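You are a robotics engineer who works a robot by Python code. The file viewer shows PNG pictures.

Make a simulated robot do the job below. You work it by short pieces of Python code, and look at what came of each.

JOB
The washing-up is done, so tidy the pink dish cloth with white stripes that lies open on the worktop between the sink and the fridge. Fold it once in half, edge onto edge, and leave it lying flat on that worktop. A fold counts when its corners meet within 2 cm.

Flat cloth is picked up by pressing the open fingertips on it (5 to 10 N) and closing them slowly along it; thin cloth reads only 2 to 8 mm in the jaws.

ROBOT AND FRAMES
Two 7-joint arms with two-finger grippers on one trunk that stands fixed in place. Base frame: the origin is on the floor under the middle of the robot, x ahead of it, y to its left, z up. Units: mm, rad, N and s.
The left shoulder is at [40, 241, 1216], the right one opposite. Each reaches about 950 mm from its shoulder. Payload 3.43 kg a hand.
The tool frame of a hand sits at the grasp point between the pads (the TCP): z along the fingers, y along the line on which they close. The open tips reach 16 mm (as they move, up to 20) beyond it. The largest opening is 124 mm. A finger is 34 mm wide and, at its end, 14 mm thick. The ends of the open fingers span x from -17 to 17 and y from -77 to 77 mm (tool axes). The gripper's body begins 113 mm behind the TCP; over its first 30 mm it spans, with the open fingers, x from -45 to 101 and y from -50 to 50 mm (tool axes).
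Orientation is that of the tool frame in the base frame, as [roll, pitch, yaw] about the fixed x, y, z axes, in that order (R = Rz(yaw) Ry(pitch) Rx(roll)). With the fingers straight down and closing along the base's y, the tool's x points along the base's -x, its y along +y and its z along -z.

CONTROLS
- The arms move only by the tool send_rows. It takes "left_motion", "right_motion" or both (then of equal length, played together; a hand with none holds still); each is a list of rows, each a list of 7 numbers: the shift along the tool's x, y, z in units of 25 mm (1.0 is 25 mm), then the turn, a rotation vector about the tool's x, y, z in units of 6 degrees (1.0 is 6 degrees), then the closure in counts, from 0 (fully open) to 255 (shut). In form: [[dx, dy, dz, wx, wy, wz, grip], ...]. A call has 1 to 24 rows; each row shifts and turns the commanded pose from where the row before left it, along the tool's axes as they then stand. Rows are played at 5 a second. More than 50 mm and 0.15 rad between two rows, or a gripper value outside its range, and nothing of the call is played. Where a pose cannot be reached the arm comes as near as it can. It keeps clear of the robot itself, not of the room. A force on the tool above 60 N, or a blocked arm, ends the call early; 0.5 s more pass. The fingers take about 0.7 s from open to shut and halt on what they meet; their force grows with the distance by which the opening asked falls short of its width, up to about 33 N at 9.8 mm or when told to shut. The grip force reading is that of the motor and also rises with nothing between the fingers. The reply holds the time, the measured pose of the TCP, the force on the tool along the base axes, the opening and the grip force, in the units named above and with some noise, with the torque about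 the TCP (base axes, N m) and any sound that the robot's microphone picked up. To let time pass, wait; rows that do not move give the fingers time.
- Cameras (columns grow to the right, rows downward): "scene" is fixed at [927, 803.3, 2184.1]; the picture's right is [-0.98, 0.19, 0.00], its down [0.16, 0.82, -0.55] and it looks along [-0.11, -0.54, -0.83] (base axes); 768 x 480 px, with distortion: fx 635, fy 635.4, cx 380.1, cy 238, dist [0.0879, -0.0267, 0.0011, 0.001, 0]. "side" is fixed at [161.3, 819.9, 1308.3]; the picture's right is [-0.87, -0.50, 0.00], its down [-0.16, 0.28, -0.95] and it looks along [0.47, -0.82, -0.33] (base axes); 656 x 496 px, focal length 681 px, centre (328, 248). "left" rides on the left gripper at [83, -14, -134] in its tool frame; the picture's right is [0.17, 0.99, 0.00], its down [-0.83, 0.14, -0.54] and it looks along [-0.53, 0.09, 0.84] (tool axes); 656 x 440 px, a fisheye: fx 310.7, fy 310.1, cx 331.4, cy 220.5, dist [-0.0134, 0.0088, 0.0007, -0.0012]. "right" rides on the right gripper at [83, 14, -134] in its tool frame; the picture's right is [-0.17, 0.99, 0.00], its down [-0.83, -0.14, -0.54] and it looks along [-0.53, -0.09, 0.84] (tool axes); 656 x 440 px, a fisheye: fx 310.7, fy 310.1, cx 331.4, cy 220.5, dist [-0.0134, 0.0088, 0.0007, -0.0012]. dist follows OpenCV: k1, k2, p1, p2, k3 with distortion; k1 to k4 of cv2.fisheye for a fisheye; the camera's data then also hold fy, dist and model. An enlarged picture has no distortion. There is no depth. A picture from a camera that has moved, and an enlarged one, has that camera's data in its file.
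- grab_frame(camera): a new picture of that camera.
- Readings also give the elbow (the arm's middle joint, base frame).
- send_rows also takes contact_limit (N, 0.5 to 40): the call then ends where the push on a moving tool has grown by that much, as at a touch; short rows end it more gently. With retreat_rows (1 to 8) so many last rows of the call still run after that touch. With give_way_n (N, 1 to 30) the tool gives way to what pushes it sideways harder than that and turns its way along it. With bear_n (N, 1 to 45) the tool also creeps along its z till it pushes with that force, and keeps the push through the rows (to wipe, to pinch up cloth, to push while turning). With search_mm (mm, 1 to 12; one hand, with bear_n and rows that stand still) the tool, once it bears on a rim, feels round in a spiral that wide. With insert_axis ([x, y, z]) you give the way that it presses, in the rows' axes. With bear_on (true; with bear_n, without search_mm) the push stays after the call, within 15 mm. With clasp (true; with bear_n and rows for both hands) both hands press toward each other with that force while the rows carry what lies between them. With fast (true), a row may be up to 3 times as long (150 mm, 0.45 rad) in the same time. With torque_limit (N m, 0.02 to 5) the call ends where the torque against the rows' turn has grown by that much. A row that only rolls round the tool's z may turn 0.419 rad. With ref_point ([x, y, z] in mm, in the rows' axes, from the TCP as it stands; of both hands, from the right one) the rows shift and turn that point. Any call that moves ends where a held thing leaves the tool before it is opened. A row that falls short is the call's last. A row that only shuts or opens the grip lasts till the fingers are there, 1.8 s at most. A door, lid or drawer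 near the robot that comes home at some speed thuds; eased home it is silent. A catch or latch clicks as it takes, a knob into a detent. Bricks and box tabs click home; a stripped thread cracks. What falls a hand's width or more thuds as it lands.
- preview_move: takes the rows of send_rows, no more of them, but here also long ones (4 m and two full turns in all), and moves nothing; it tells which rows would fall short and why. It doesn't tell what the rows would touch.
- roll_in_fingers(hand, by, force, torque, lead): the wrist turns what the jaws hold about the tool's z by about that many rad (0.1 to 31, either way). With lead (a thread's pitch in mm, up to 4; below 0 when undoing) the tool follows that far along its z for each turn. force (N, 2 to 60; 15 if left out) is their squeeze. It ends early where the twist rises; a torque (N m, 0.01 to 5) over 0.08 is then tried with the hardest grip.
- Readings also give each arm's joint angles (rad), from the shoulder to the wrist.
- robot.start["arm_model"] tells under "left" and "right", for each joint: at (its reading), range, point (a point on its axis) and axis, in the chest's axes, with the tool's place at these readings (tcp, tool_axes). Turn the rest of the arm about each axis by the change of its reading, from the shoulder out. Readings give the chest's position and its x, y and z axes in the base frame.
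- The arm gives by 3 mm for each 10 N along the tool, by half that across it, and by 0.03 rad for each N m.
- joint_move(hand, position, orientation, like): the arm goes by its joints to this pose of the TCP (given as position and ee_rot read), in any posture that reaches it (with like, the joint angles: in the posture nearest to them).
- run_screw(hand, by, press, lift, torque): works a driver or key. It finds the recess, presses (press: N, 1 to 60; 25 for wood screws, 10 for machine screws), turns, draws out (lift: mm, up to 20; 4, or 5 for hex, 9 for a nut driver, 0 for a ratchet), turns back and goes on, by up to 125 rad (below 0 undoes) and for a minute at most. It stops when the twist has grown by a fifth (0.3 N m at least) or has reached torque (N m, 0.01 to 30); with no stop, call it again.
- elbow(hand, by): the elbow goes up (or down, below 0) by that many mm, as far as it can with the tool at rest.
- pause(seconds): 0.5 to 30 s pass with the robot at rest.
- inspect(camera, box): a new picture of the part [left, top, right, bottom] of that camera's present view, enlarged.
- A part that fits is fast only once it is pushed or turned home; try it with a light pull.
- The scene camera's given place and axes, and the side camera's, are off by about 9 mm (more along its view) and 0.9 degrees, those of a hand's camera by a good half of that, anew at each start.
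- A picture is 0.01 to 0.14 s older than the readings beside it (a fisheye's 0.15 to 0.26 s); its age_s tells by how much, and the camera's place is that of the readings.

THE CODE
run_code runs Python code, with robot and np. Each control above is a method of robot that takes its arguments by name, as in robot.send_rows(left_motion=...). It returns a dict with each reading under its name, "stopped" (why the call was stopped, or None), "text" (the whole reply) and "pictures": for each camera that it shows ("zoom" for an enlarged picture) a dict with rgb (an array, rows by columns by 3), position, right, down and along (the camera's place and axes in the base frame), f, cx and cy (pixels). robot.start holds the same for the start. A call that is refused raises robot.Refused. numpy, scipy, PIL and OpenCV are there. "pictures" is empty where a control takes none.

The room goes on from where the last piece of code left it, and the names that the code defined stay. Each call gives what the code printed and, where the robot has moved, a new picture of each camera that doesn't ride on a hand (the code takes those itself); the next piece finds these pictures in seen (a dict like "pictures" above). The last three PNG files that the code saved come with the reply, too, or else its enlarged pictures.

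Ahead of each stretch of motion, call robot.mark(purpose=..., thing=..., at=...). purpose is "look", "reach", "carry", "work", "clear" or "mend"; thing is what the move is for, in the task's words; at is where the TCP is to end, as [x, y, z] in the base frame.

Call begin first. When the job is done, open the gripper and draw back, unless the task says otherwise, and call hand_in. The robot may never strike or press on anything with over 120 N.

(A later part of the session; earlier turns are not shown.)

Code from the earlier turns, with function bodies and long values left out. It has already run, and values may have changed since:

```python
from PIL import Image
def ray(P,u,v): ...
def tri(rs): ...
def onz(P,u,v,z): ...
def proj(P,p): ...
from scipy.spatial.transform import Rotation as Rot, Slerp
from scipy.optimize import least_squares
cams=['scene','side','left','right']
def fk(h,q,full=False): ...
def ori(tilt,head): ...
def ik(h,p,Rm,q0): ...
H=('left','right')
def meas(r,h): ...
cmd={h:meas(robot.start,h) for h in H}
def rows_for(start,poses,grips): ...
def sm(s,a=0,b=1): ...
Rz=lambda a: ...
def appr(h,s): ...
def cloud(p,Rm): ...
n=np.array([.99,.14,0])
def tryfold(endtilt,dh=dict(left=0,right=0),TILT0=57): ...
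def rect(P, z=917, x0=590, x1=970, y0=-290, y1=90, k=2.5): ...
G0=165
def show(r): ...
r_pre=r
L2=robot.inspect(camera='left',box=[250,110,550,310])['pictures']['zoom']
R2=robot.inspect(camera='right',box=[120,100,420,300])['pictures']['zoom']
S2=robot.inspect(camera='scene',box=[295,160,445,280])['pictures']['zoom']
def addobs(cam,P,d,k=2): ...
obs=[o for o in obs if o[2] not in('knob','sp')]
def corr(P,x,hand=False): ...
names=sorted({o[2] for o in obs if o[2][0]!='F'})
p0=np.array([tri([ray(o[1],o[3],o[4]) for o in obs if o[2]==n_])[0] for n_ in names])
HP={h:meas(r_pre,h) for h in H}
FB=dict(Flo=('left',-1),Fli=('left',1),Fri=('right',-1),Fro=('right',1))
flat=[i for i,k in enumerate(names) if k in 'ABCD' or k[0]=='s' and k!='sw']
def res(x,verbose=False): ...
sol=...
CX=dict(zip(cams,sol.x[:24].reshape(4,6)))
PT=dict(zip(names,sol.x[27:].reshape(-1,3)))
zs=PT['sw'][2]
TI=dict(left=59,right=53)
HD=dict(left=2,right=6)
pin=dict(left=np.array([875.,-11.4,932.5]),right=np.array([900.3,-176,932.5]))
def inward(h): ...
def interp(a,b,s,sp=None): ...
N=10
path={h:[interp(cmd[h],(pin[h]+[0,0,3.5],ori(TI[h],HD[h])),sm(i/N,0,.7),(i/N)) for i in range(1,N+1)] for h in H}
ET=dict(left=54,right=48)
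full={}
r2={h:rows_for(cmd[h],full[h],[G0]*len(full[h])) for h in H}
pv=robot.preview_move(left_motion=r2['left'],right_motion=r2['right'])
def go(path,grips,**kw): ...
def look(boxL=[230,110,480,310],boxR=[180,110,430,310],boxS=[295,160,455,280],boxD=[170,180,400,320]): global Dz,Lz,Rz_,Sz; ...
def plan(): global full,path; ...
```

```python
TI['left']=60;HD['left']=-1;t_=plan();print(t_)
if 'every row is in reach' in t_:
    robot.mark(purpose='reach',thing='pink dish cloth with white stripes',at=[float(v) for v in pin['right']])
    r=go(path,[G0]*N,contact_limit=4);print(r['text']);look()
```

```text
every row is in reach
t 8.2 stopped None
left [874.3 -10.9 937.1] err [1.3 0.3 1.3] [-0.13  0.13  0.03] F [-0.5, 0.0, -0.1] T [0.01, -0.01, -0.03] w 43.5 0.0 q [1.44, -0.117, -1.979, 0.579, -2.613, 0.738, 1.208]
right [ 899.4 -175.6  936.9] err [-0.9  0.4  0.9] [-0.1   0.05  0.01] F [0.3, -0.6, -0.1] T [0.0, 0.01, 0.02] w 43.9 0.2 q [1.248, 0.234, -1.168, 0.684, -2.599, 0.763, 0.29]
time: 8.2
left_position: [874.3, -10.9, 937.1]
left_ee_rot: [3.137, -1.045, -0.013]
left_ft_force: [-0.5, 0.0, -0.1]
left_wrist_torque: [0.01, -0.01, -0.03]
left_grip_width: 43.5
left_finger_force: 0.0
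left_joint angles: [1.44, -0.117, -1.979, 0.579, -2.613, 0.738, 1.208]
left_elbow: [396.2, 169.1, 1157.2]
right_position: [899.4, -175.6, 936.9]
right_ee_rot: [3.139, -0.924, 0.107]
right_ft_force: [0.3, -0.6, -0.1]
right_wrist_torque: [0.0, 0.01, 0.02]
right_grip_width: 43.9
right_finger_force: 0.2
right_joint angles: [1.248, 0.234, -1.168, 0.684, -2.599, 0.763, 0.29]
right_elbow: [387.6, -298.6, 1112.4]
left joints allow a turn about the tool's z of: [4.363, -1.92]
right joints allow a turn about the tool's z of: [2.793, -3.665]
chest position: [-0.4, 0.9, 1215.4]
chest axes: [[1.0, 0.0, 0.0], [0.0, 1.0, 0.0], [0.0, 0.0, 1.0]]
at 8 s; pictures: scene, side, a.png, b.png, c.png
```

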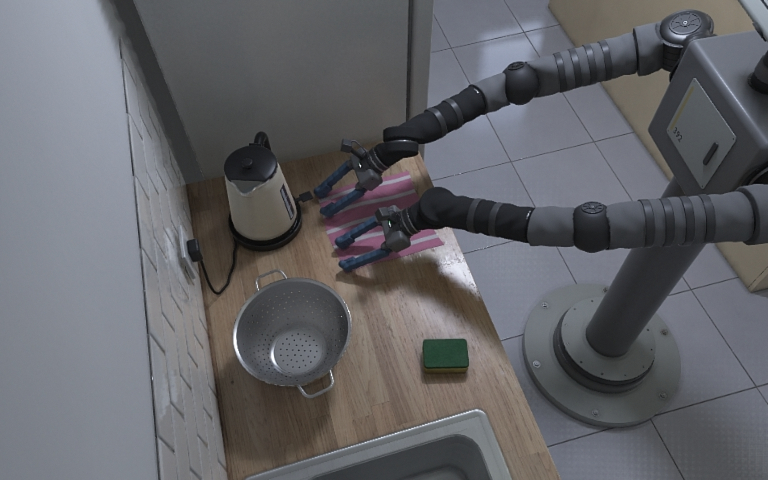

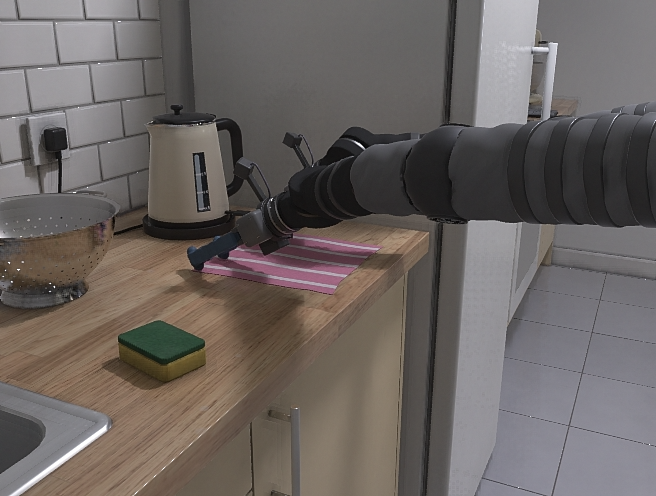

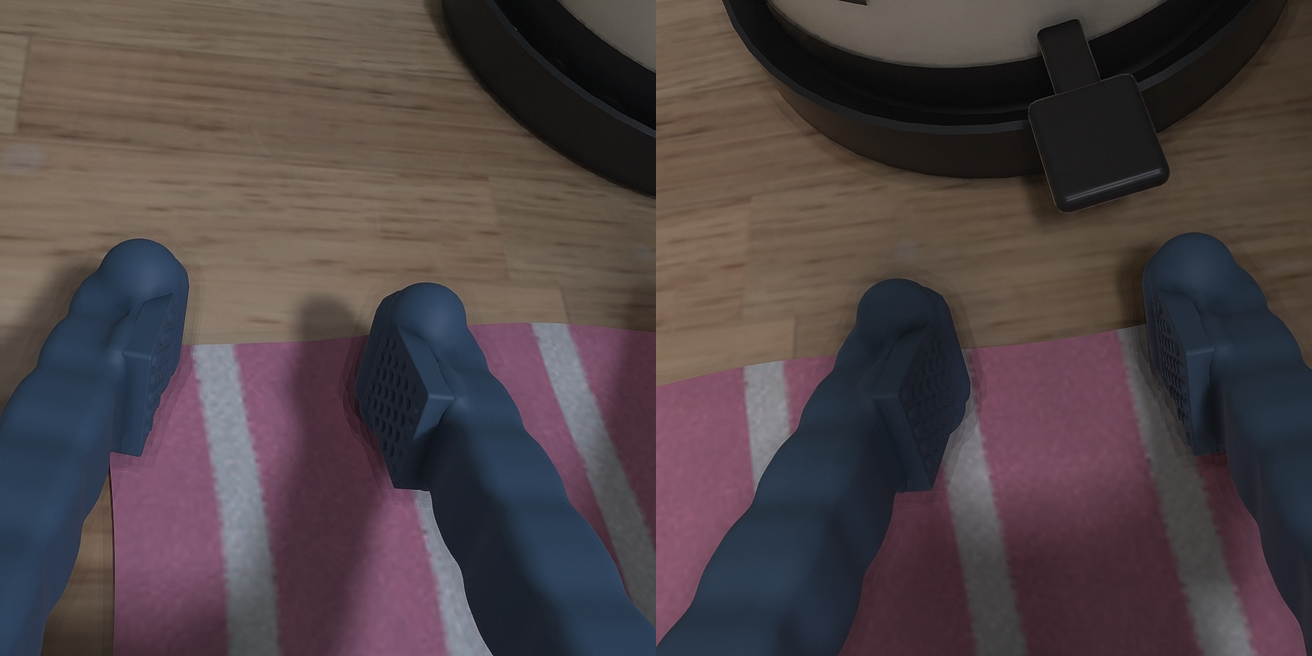

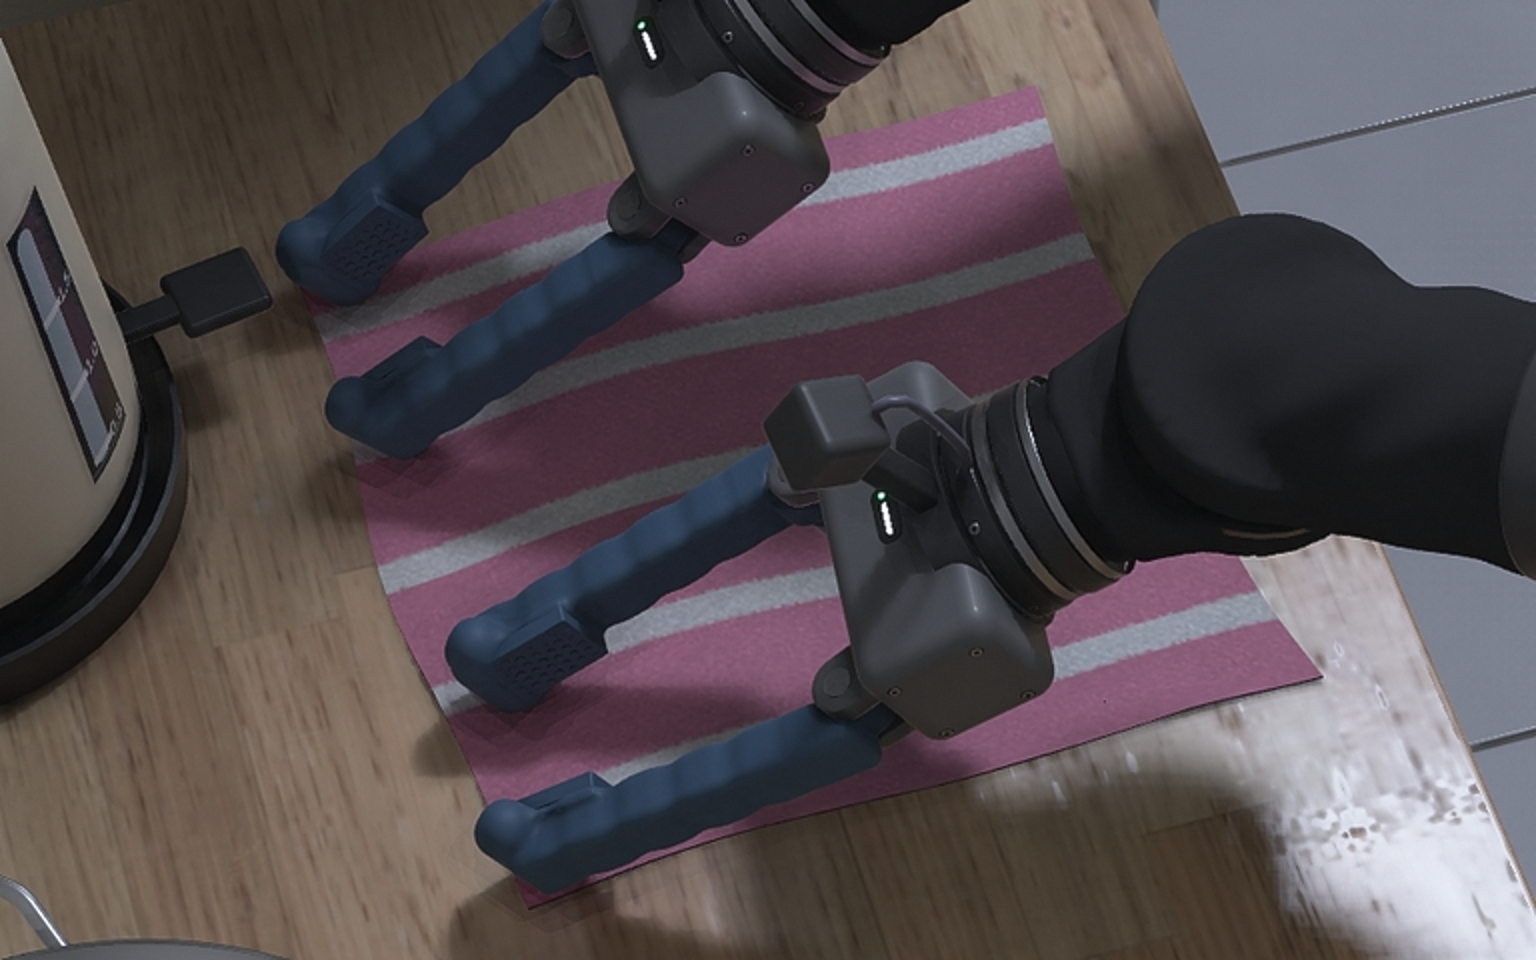

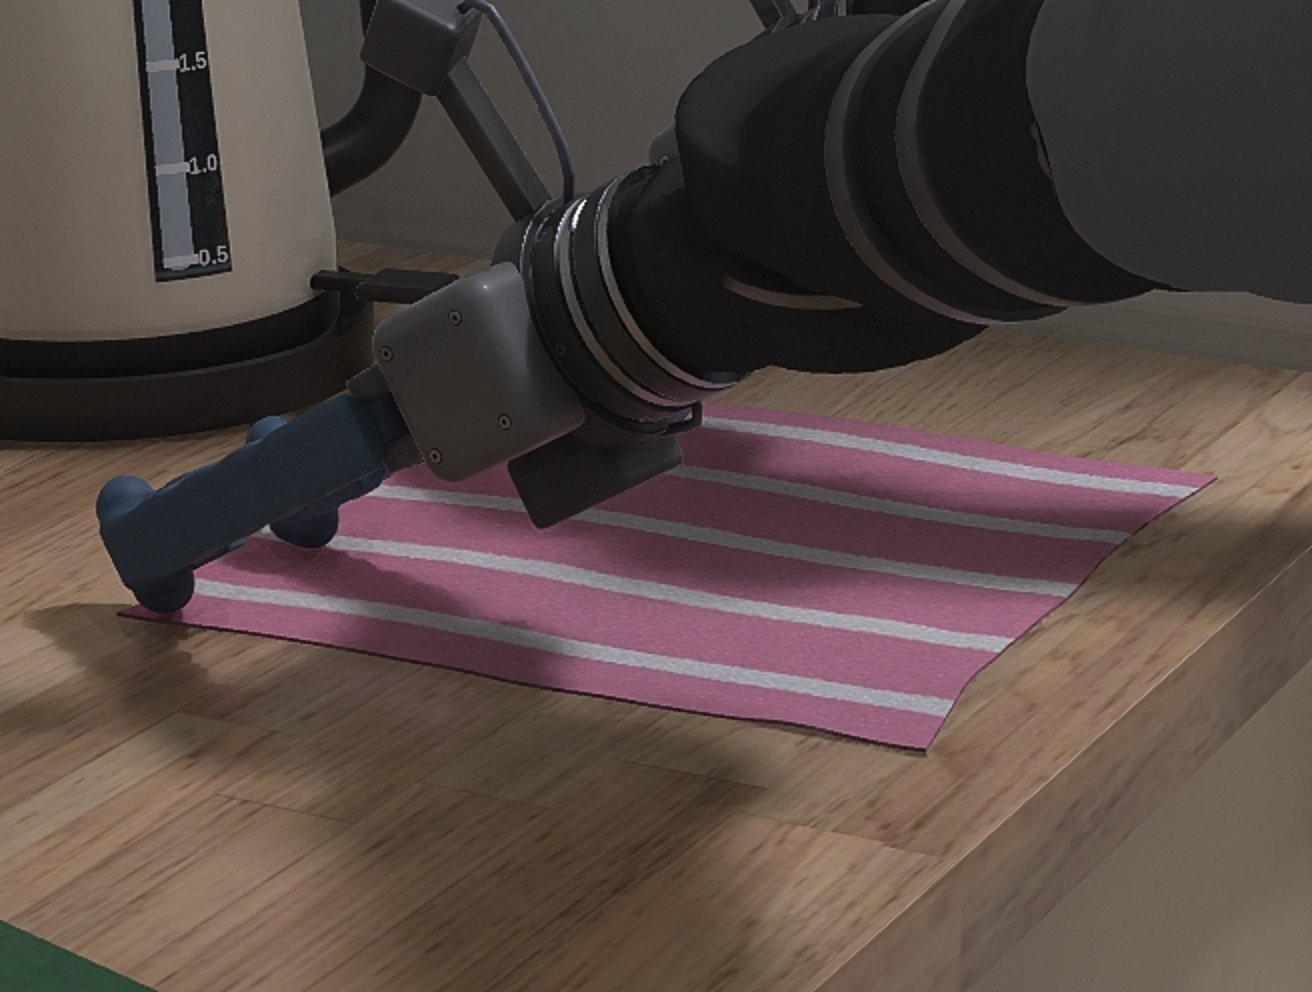

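```python
cS=corr(Sz,CX['scene']);cD=corr(Dz,CX['side']);cL=corr(Lz,CX['left']);cR=corr(Rz_,CX['right'])
h2=lambda u,v:((u+.5)/2-.5,(v+.5)/2-.5)
print('D',tri([ray(cS,*h2(527,907)),ray(cD,*h2(119,613))]))
print('upper ball lo',tri([ray(cS,*h2(502,827)),ray(cD,*h2(125,503)),ray(cL,140,277)]))
print('lower ball lo',tri([ray(cS,*h2(553,868)),ray(cD,*h2(163,582))]))
print('lower ball li',tri([ray(cS,*h2(513,686)),ray(cD,*h2(308,517))]))
for h in H:
    p,Rm=meas(r,h)
    for sg in(-1,1): print(h,sg,'low',p+Rm@[-10.5,sg*32.6,10.7],'up',p+Rm@[10.5,sg*32.6,10.7])
print('side edge',onz(cL,112,470,910.5),onz(cL,114,640,910.5),'far edge',onz(cL,192,345,910.5),onz(cL,365,335,910.5))
print('right far edge',onz(cR,1118-656,330,910.5),onz(cR,975-656,349,910.5))
a=robot.inspect(camera='side',box=[160,215,270,298])['pictures']['zoom']
b=robot.inspect(camera='scene',box=[285,165,413,245])['pictures']['zoom']
for nme,P in zip('ab',(a,b)): Image.fromarray(P['rgb']).resize((P['rgb'].shape[1]*2,P['rgb'].shape[0]*2),Image.BICUBIC).save(nme+'.png')
```

```text
D (array([885.53,  31.09, 911.21]), [0.0, 0.0])
upper ball lo (array([889.17,  21.82, 941.35]), [0.5, 0.1, 0.4])
lower ball lo (array([875.78,  23.79, 919.78]), [0.9, 0.9])
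lower ball li (array([877.01, -42.88, 919.07]), [1.4, 1.4])
left -1 low [878.84  21.59 922.57] up [889.38  21.46 940.74]
left 1 low [877.73 -43.6  922.72] up [888.27 -43.73 940.89]
right -1 low [ 898.19 -142.97  922.02] up [ 910.77 -141.62  938.78]
right 1 low [ 905.02 -207.81  922.12] up [ 917.6  -206.46  938.88]
side edge [854.71  23.74 910.5 ] [817.88  17.61 910.5 ] far edge [890.15   8.73 910.5 ] [899.95 -37.31 910.5 ]
right far edge [ 915.5  -188.67  910.5 ] [ 911.85 -151.76  910.5 ]
at 8 s; pictures: a.png, b.png
```

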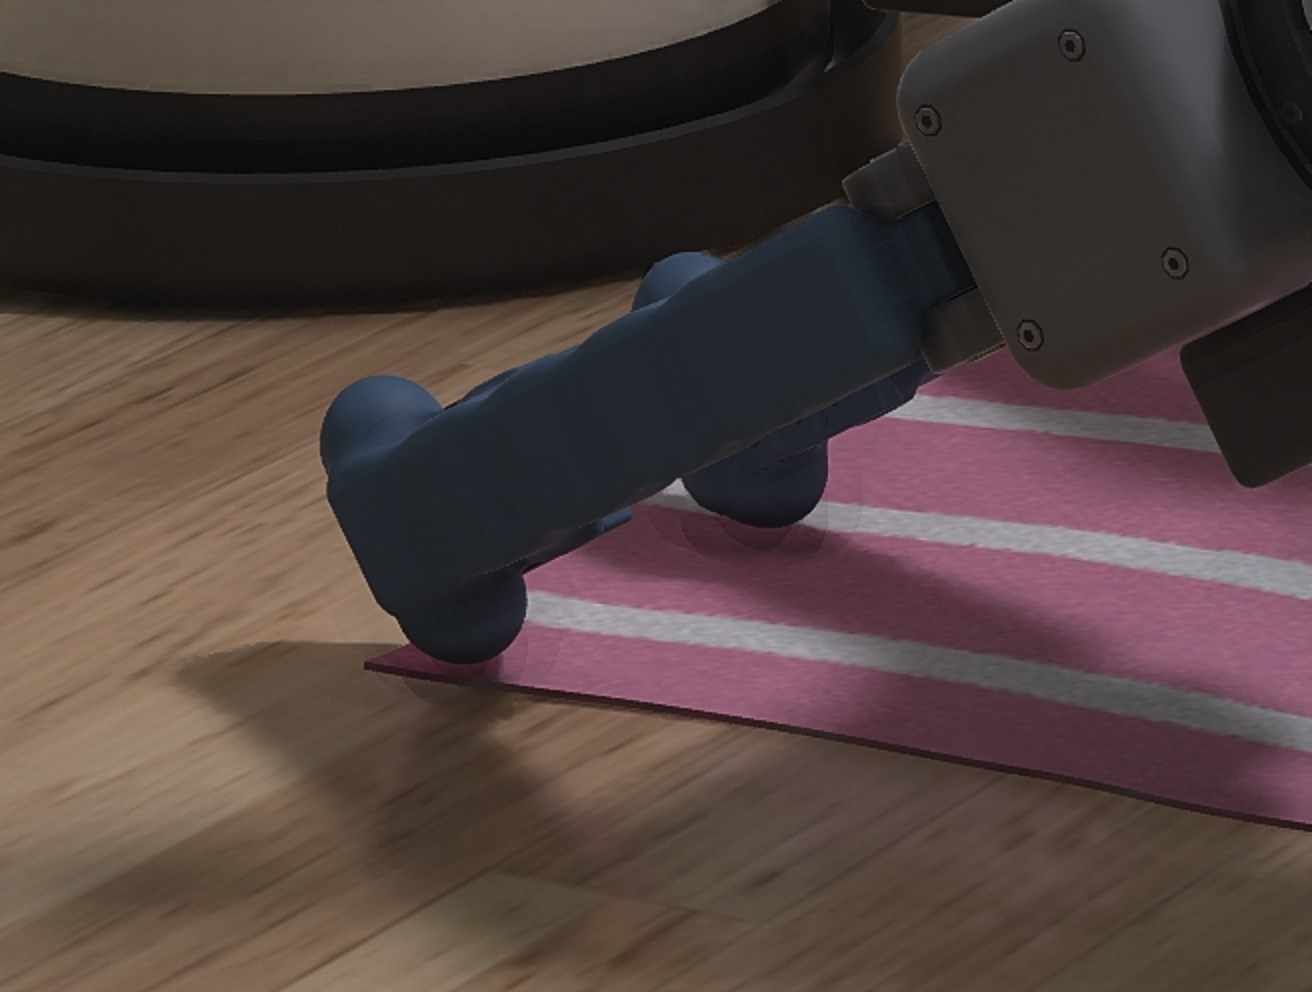

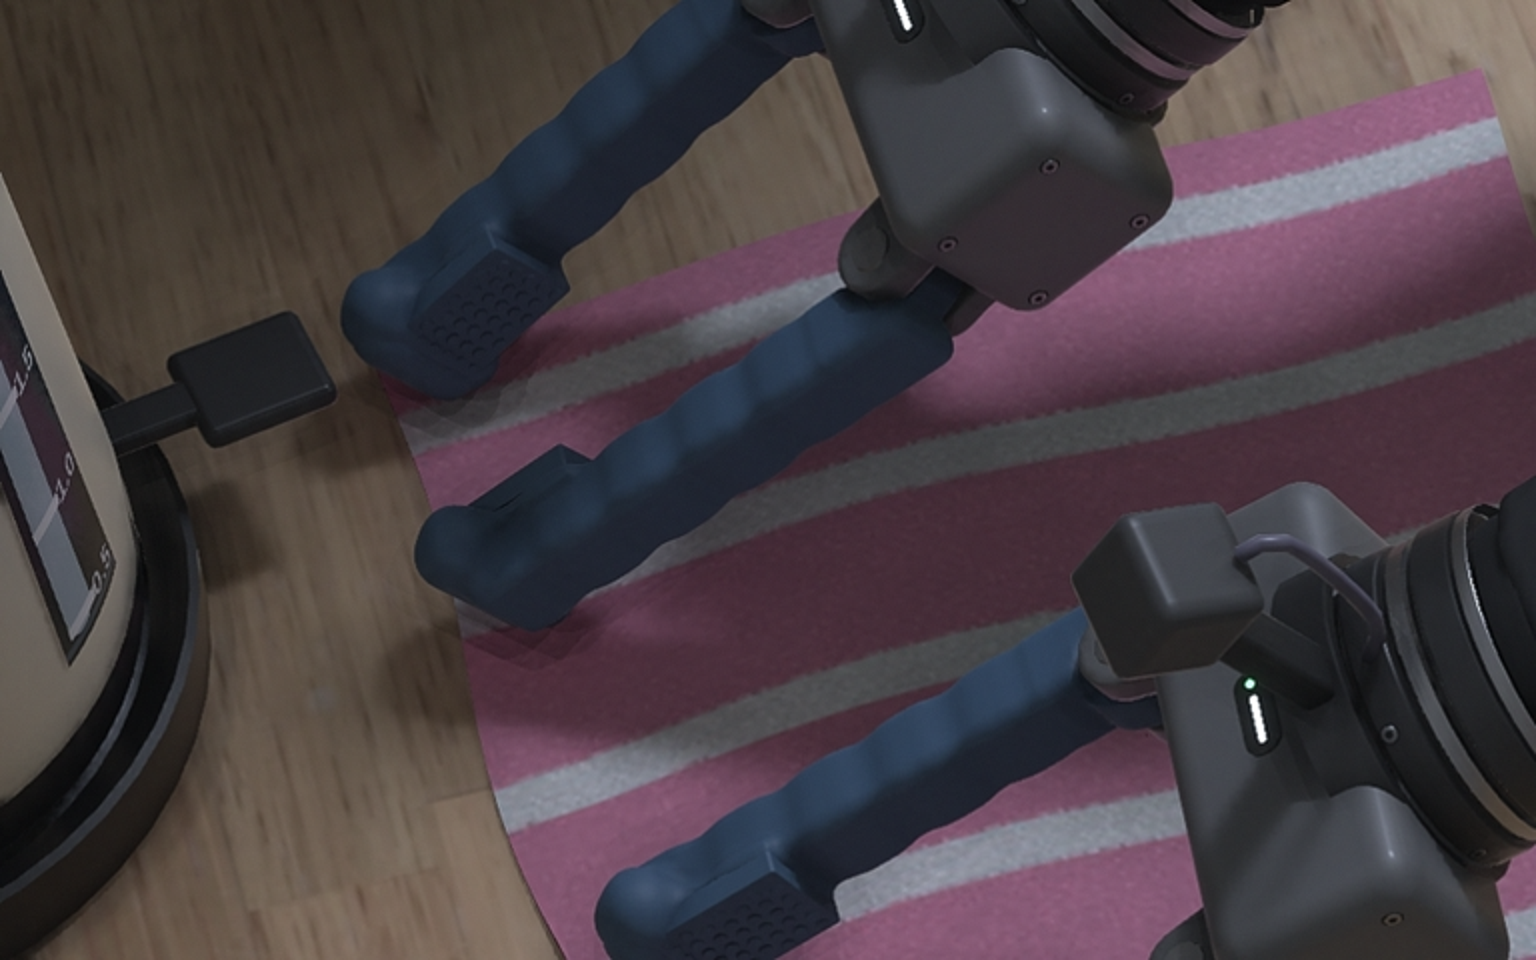

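```python
th=np.radians(56.5);DOWN=[float(-np.sin(th)),0.,float(np.cos(th))]
path={'left':[(cmd['left'][0]+[0,-2,-1.0],cmd['left'][1])]*6,'right':[(cmd['right'][0]+[0,0.5,-1.0],cmd['right'][1])]*6}
robot.mark(purpose='reach',thing='pink dish cloth with white stripes',at=[float(v) for v in pin['right']])
try:
    r=go(path,[G0]*6,bear_n=7,insert_axis=DOWN);print(r['text']);look()
except robot.Refused as ex: print('refused',ex)
```

```text
t 9.9 stopped None
left [874.9 -12.  932.9] err [ 1.9  1.2 -1.9] [ 0.18 -0.34  0.01] F [1.6, 0.4, 6.1] T [0.06, -0.05, 0.0] w 43.5 0.2 q [1.426, -0.134, -1.979, 0.548, -2.621, 0.724, 1.211]
right [ 899.8 -174.   933. ] err [-0.5  1.5 -2. ] [-0.15 -0.42  0.22] F [-0.3, -1.4, 6.6] T [-0.01, 0.01, 0.02] w 43.8 0.1 q [1.244, 0.23, -1.166, 0.677, -2.604, 0.749, 0.293]
time: 9.9
left_position: [874.9, -12.0, 932.9]
left_ee_rot: [-3.135, -1.053, -0.023]
left_ft_force: [1.6, 0.4, 6.1]
left_mean force: [-0.74, 0.86, 6.02]
left_wrist_torque: [0.06, -0.05, 0.0]
left_grip_width: 43.5
left_finger_force: 0.2
left_joint angles: [1.426, -0.134, -1.979, 0.548, -2.621, 0.724, 1.211]
left_elbow: [395.0, 162.6, 1151.7]
right_position: [899.8, -174.0, 933.0]
right_ee_rot: [3.136, -0.932, 0.113]
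right_ft_force: [-0.3, -1.4, 6.6]
right_mean force: [-0.03, -0.94, 6.82]
right_wrist_torque: [-0.01, 0.01, 0.02]
right_grip_width: 43.8
right_finger_force: 0.1
right_joint angles: [1.244, 0.23, -1.166, 0.677, -2.604, 0.749, 0.293]
right_elbow: [389.7, -297.3, 1109.7]
left joints allow a turn about the tool's z of: [4.363, -1.92]
right joints allow a turn about the tool's z of: [2.793, -3.665]
chest position: [-0.8, 0.0, 1215.9]
chest axes: [[1.0, -0.0001, 0.0007], [0.0001, 1.0, -0.0001], [-0.0007, 0.0001, 1.0]]
at 10 s; pictures: scene, side, a.png, b.png, c.png
```

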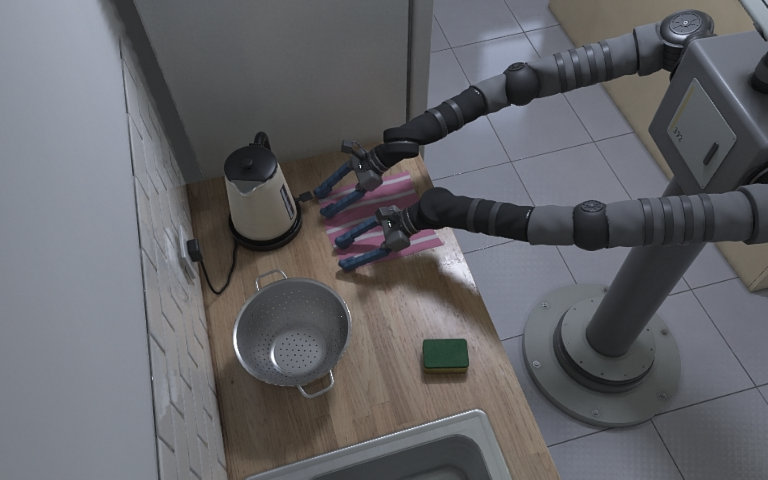

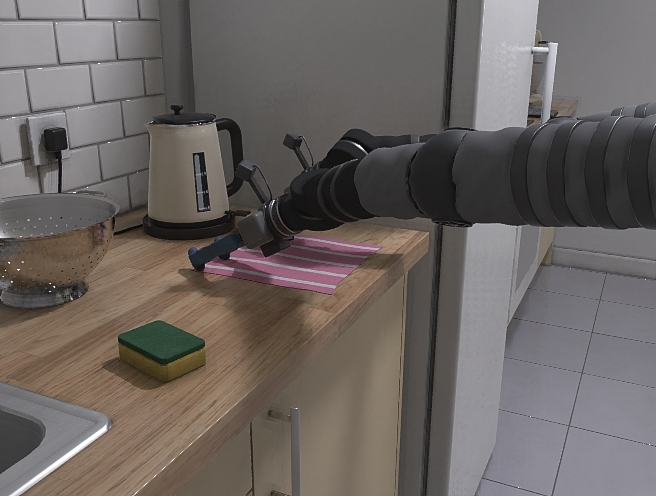

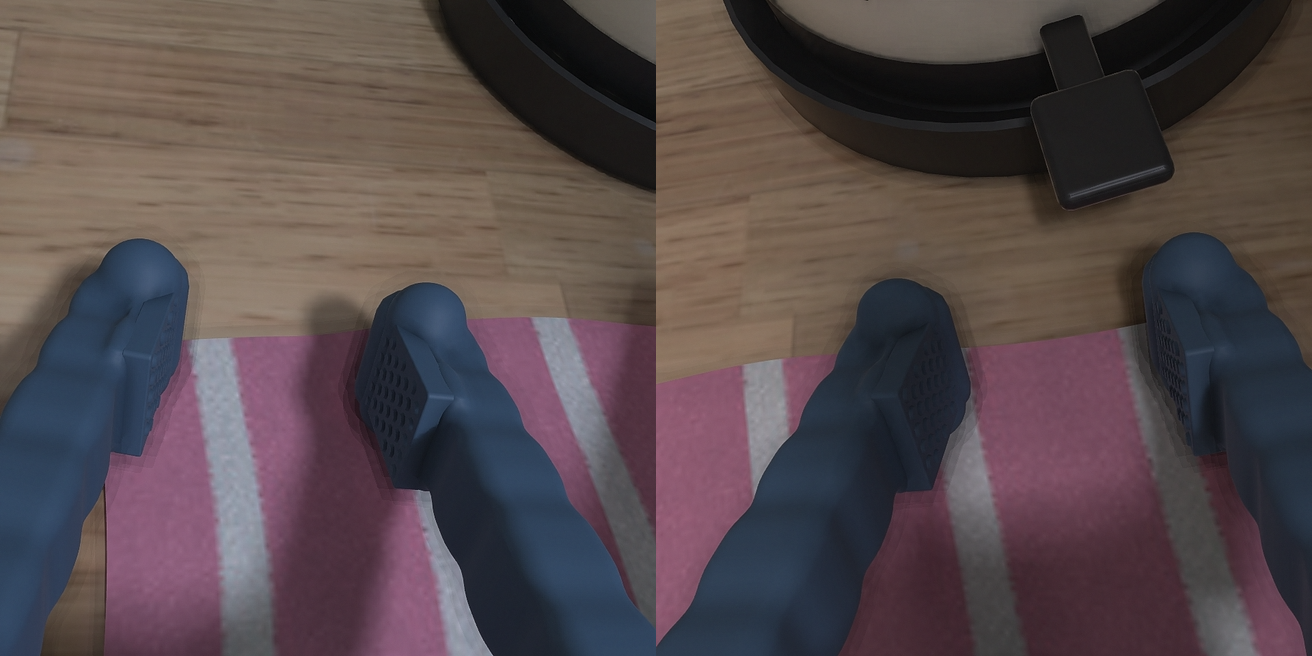

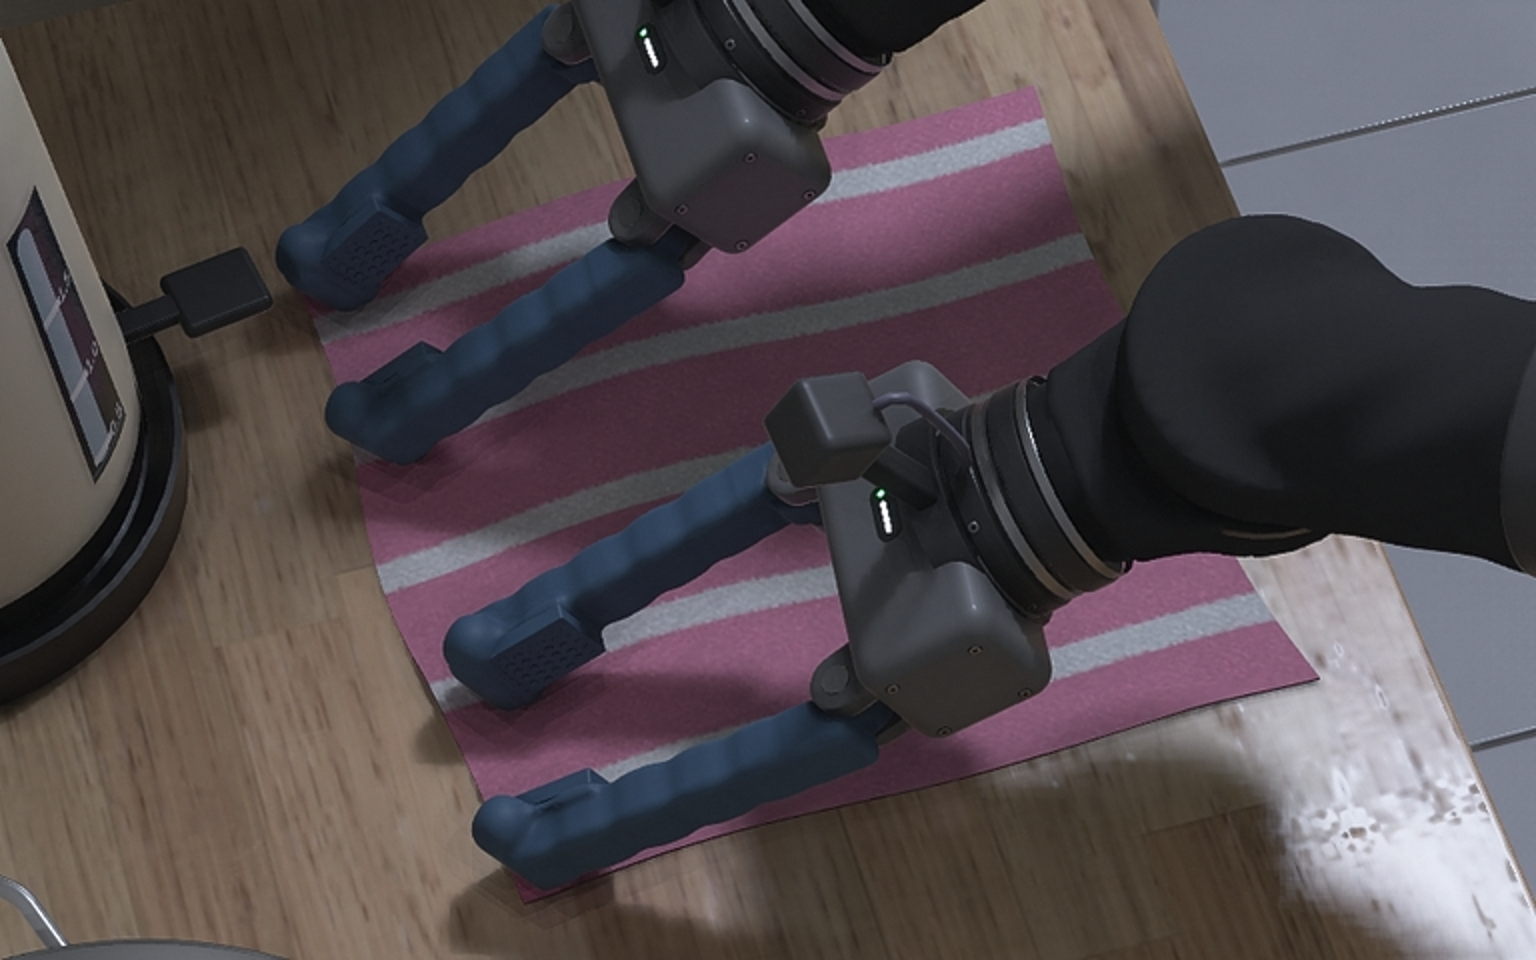

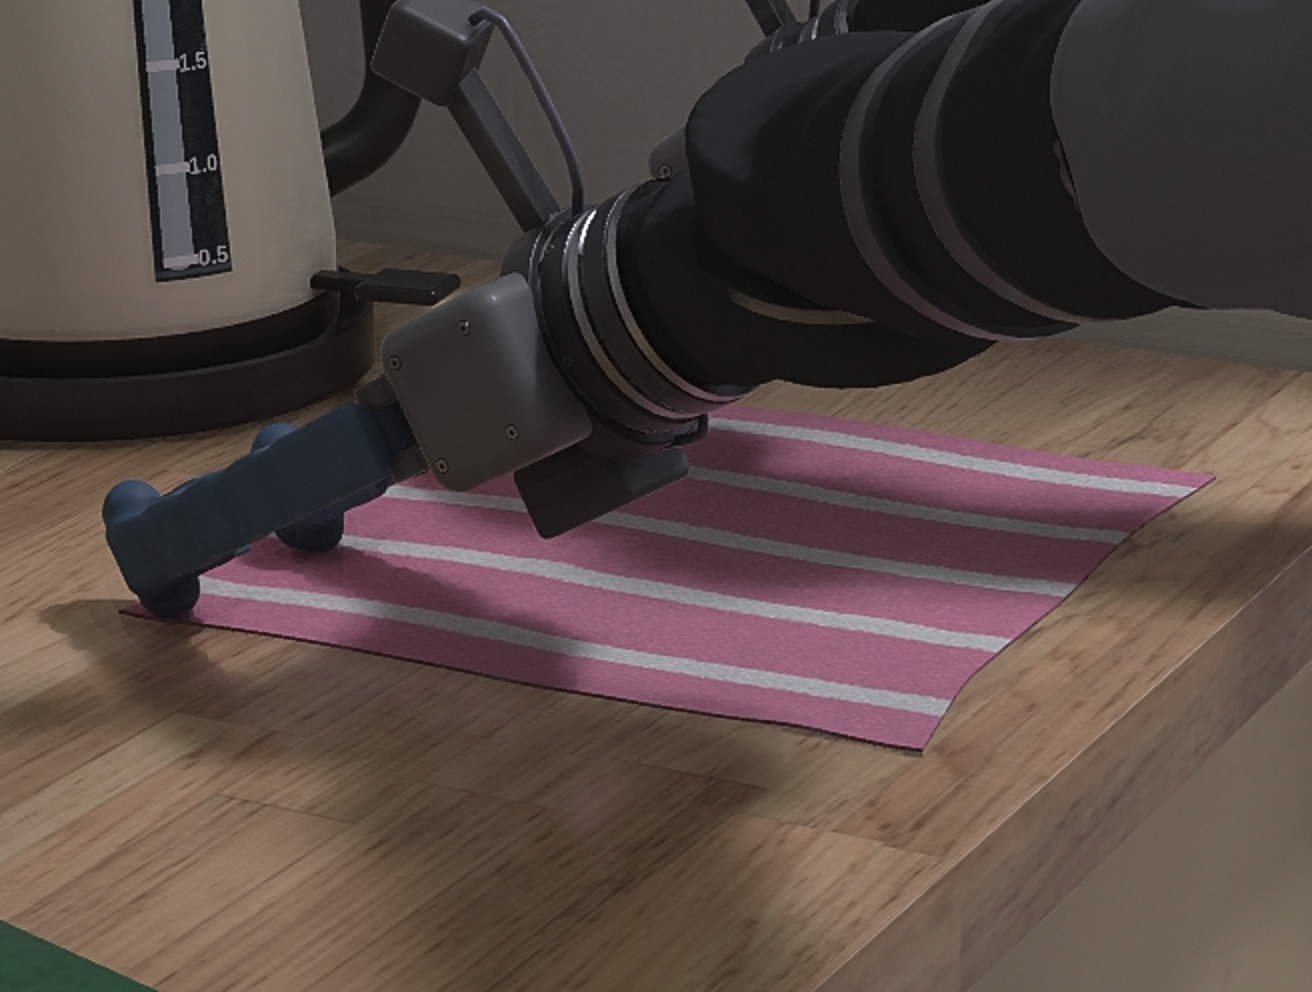

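```python
for h in H: cmd[h]=(np.array([cmd[h][0][0],cmd[h][0][1],931.5]),cmd[h][1])
K=11
path={h:[(cmd[h][0]+inward(h)*20*min(i,K)/K,cmd[h][1]) for i in range(1,K+4)] for h in H}
grips=[min(255,G0+(255-G0)*i/K) for i in range(1,K+4)]
robot.mark(purpose='reach',thing='pink dish cloth with white stripes',at=[float(v) for v in path['right'][-1][0]])
r=go(path,grips,bear_n=7,insert_axis=DOWN);look()
```

```text
t 13.0 stopped None
left [875.3 -32.2 931.9] err [2.65 1.   0.4 ] [ 0.29 -0.51  0.04] F [-1.5, 0.4, 8.4] T [0.04, 0.01, 0.0] w 1.9 32.9 q [1.388, -0.23, -1.955, 0.382, -2.567, 0.684, 1.133]
right [ 897.1 -154.8  931.7] err [-1.11  0.81  0.2 ] [-0.22 -0.37  0.07] F [-0.6, -1.2, 6.5] T [0.0, -0.02, -0.01] w 3.3 32.5 q [1.243, 0.204, -1.18, 0.681, -2.649, 0.761, 0.346]
at 14 s; pictures: scene, side, a.png, b.png, c.png
```

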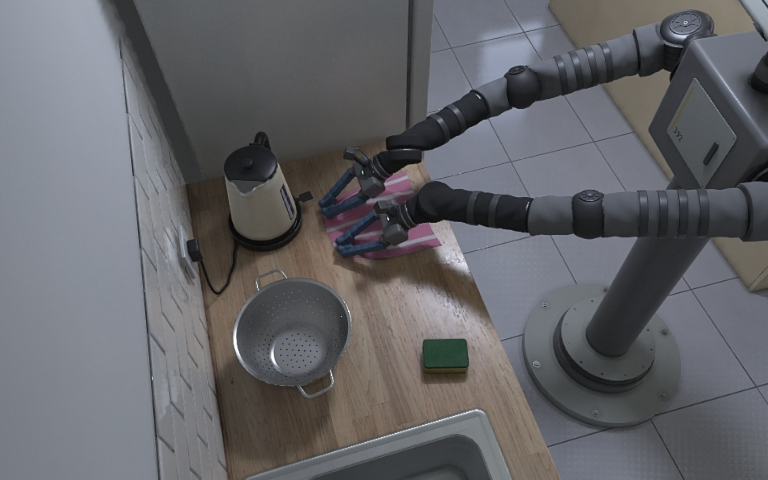

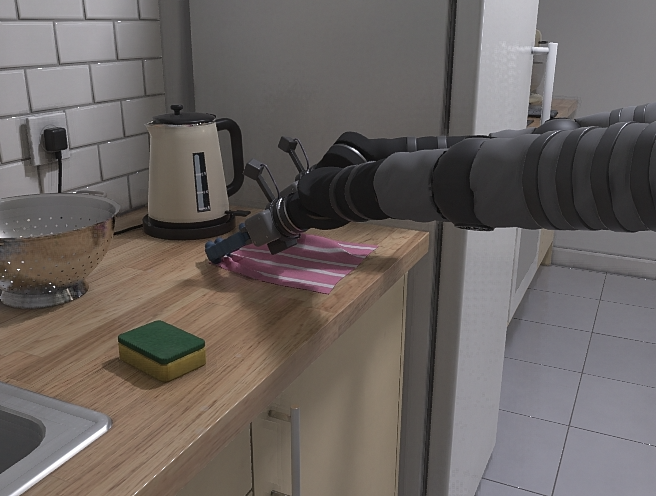

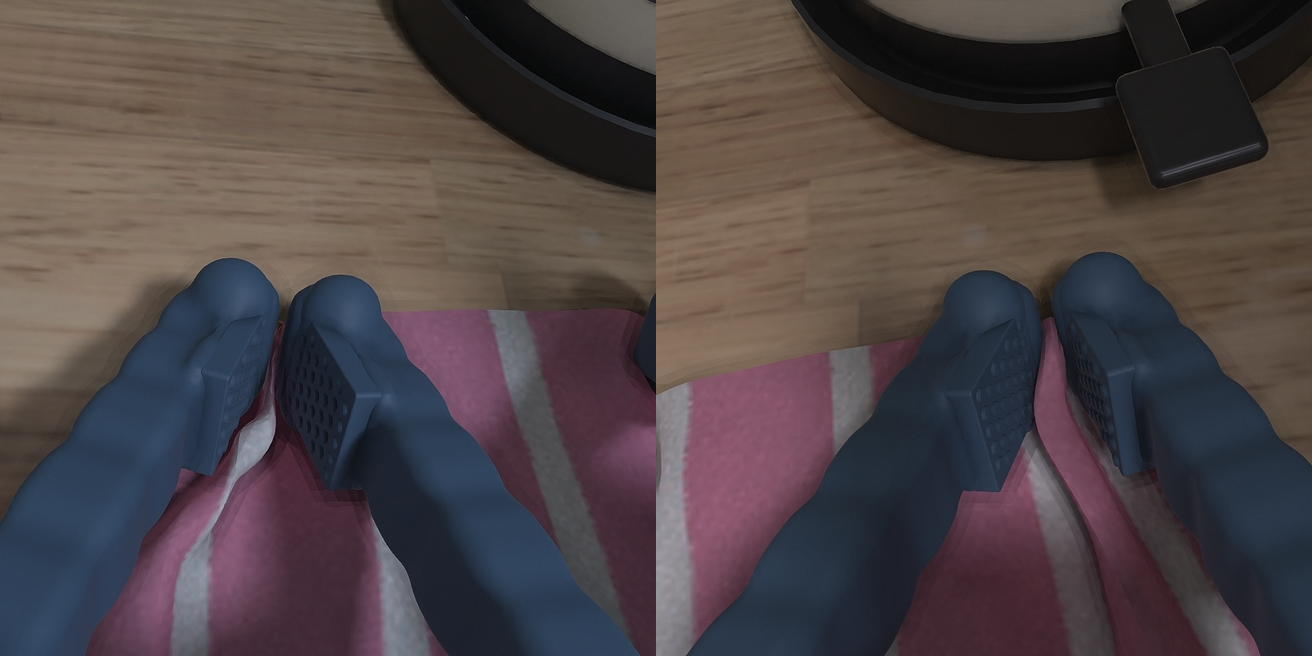

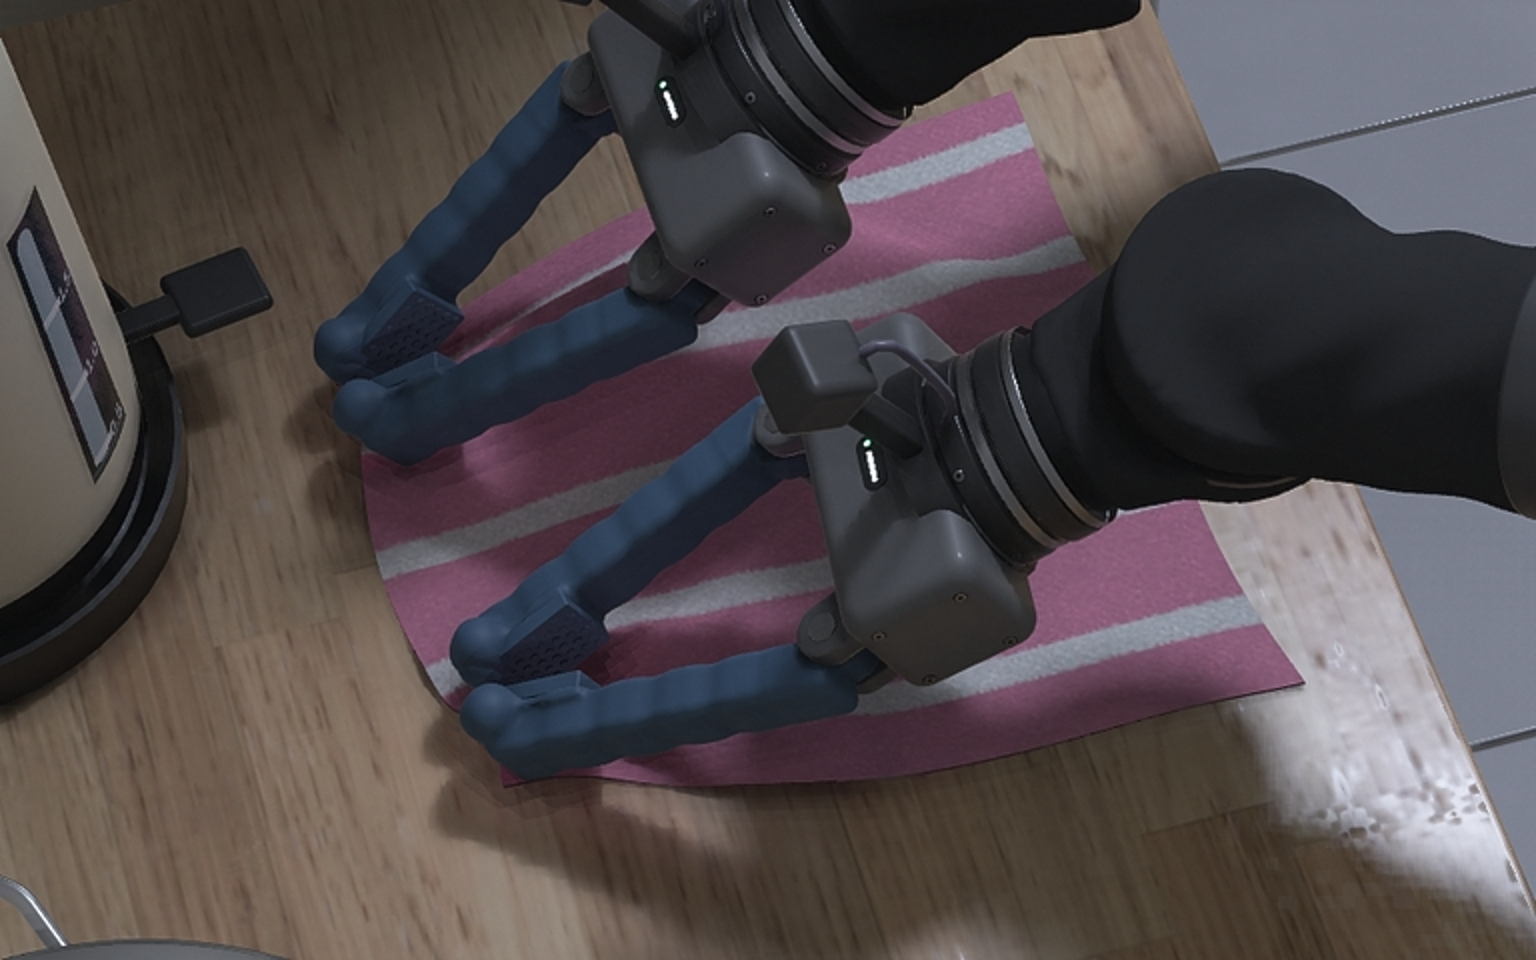

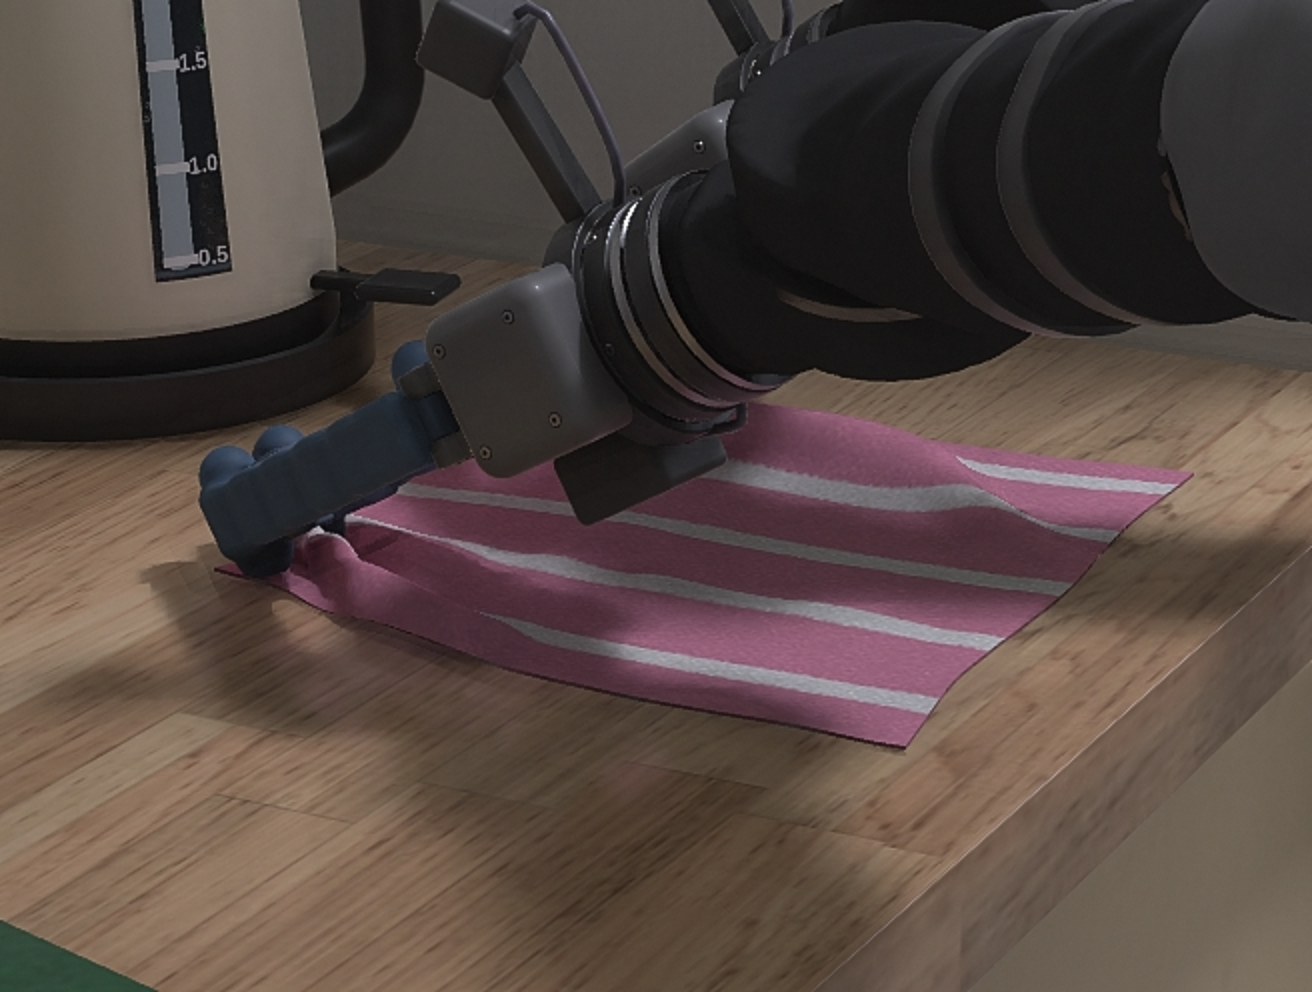

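```python
for h in H: cmd[h]=(np.array([cmd[h][0][0],cmd[h][0][1],930.5]),cmd[h][1])
G={h:cmd[h][0].copy() for h in H}
def arc(h,t,a=109,b=97):
    return G[h]-n*a*(1-np.cos(np.pi*t))+[0,0,b*np.sin(np.pi*t)+8*t],ori(TI[h]+(ET[h]-TI[h])*sm(t,.5,1),HD[h])
N=14;T1=.6
ts=[T1*(0.5*sm(i/N)+0.5*i/N) for i in range(1,N+1)]
path={h:[arc(h,t) for t in ts] for h in H}
rw={h:rows_for(cmd[h],path[h],[255]*N) for h in H}
t_=robot.preview_move(left_motion=rw['left'],right_motion=rw['right'])['text'];print(t_)
if 'every row is in reach' in t_:
    robot.mark(purpose='work',thing='pink dish cloth with white stripes',at=[float(v) for v in path['right'][-1][0]])
    r=go(path,[255]*N);look(boxL=[180,110,520,420],boxR=[140,110,480,420],boxS=[310,130,490,290],boxD=[180,130,440,320])
```

```text
every row is in reach
t 16.9 stopped None
left [ 731.4  -51.8 1022.6] err [ 0.01  1.37 -4.95] [-0.25 -0.15  0.  ] F [0.8, 0.6, -0.3] T [0.02, 0.02, -0.01] w 1.9 32.7 q [1.78, 0.065, -2.054, 1.452, -2.81, 1.29, 1.457]
right [ 757.1 -176.2 1025.7] err [ 0.15 -0.61 -1.85] [0.11 0.18 0.01] F [0.0, -0.3, 0.4] T [-0.02, -0.02, 0.0] w 2.9 32.8 q [1.321, 0.663, -1.321, 1.623, -2.833, 1.267, 0.625]
at 18 s; pictures: scene, side, a.png, b.png, c.png
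```

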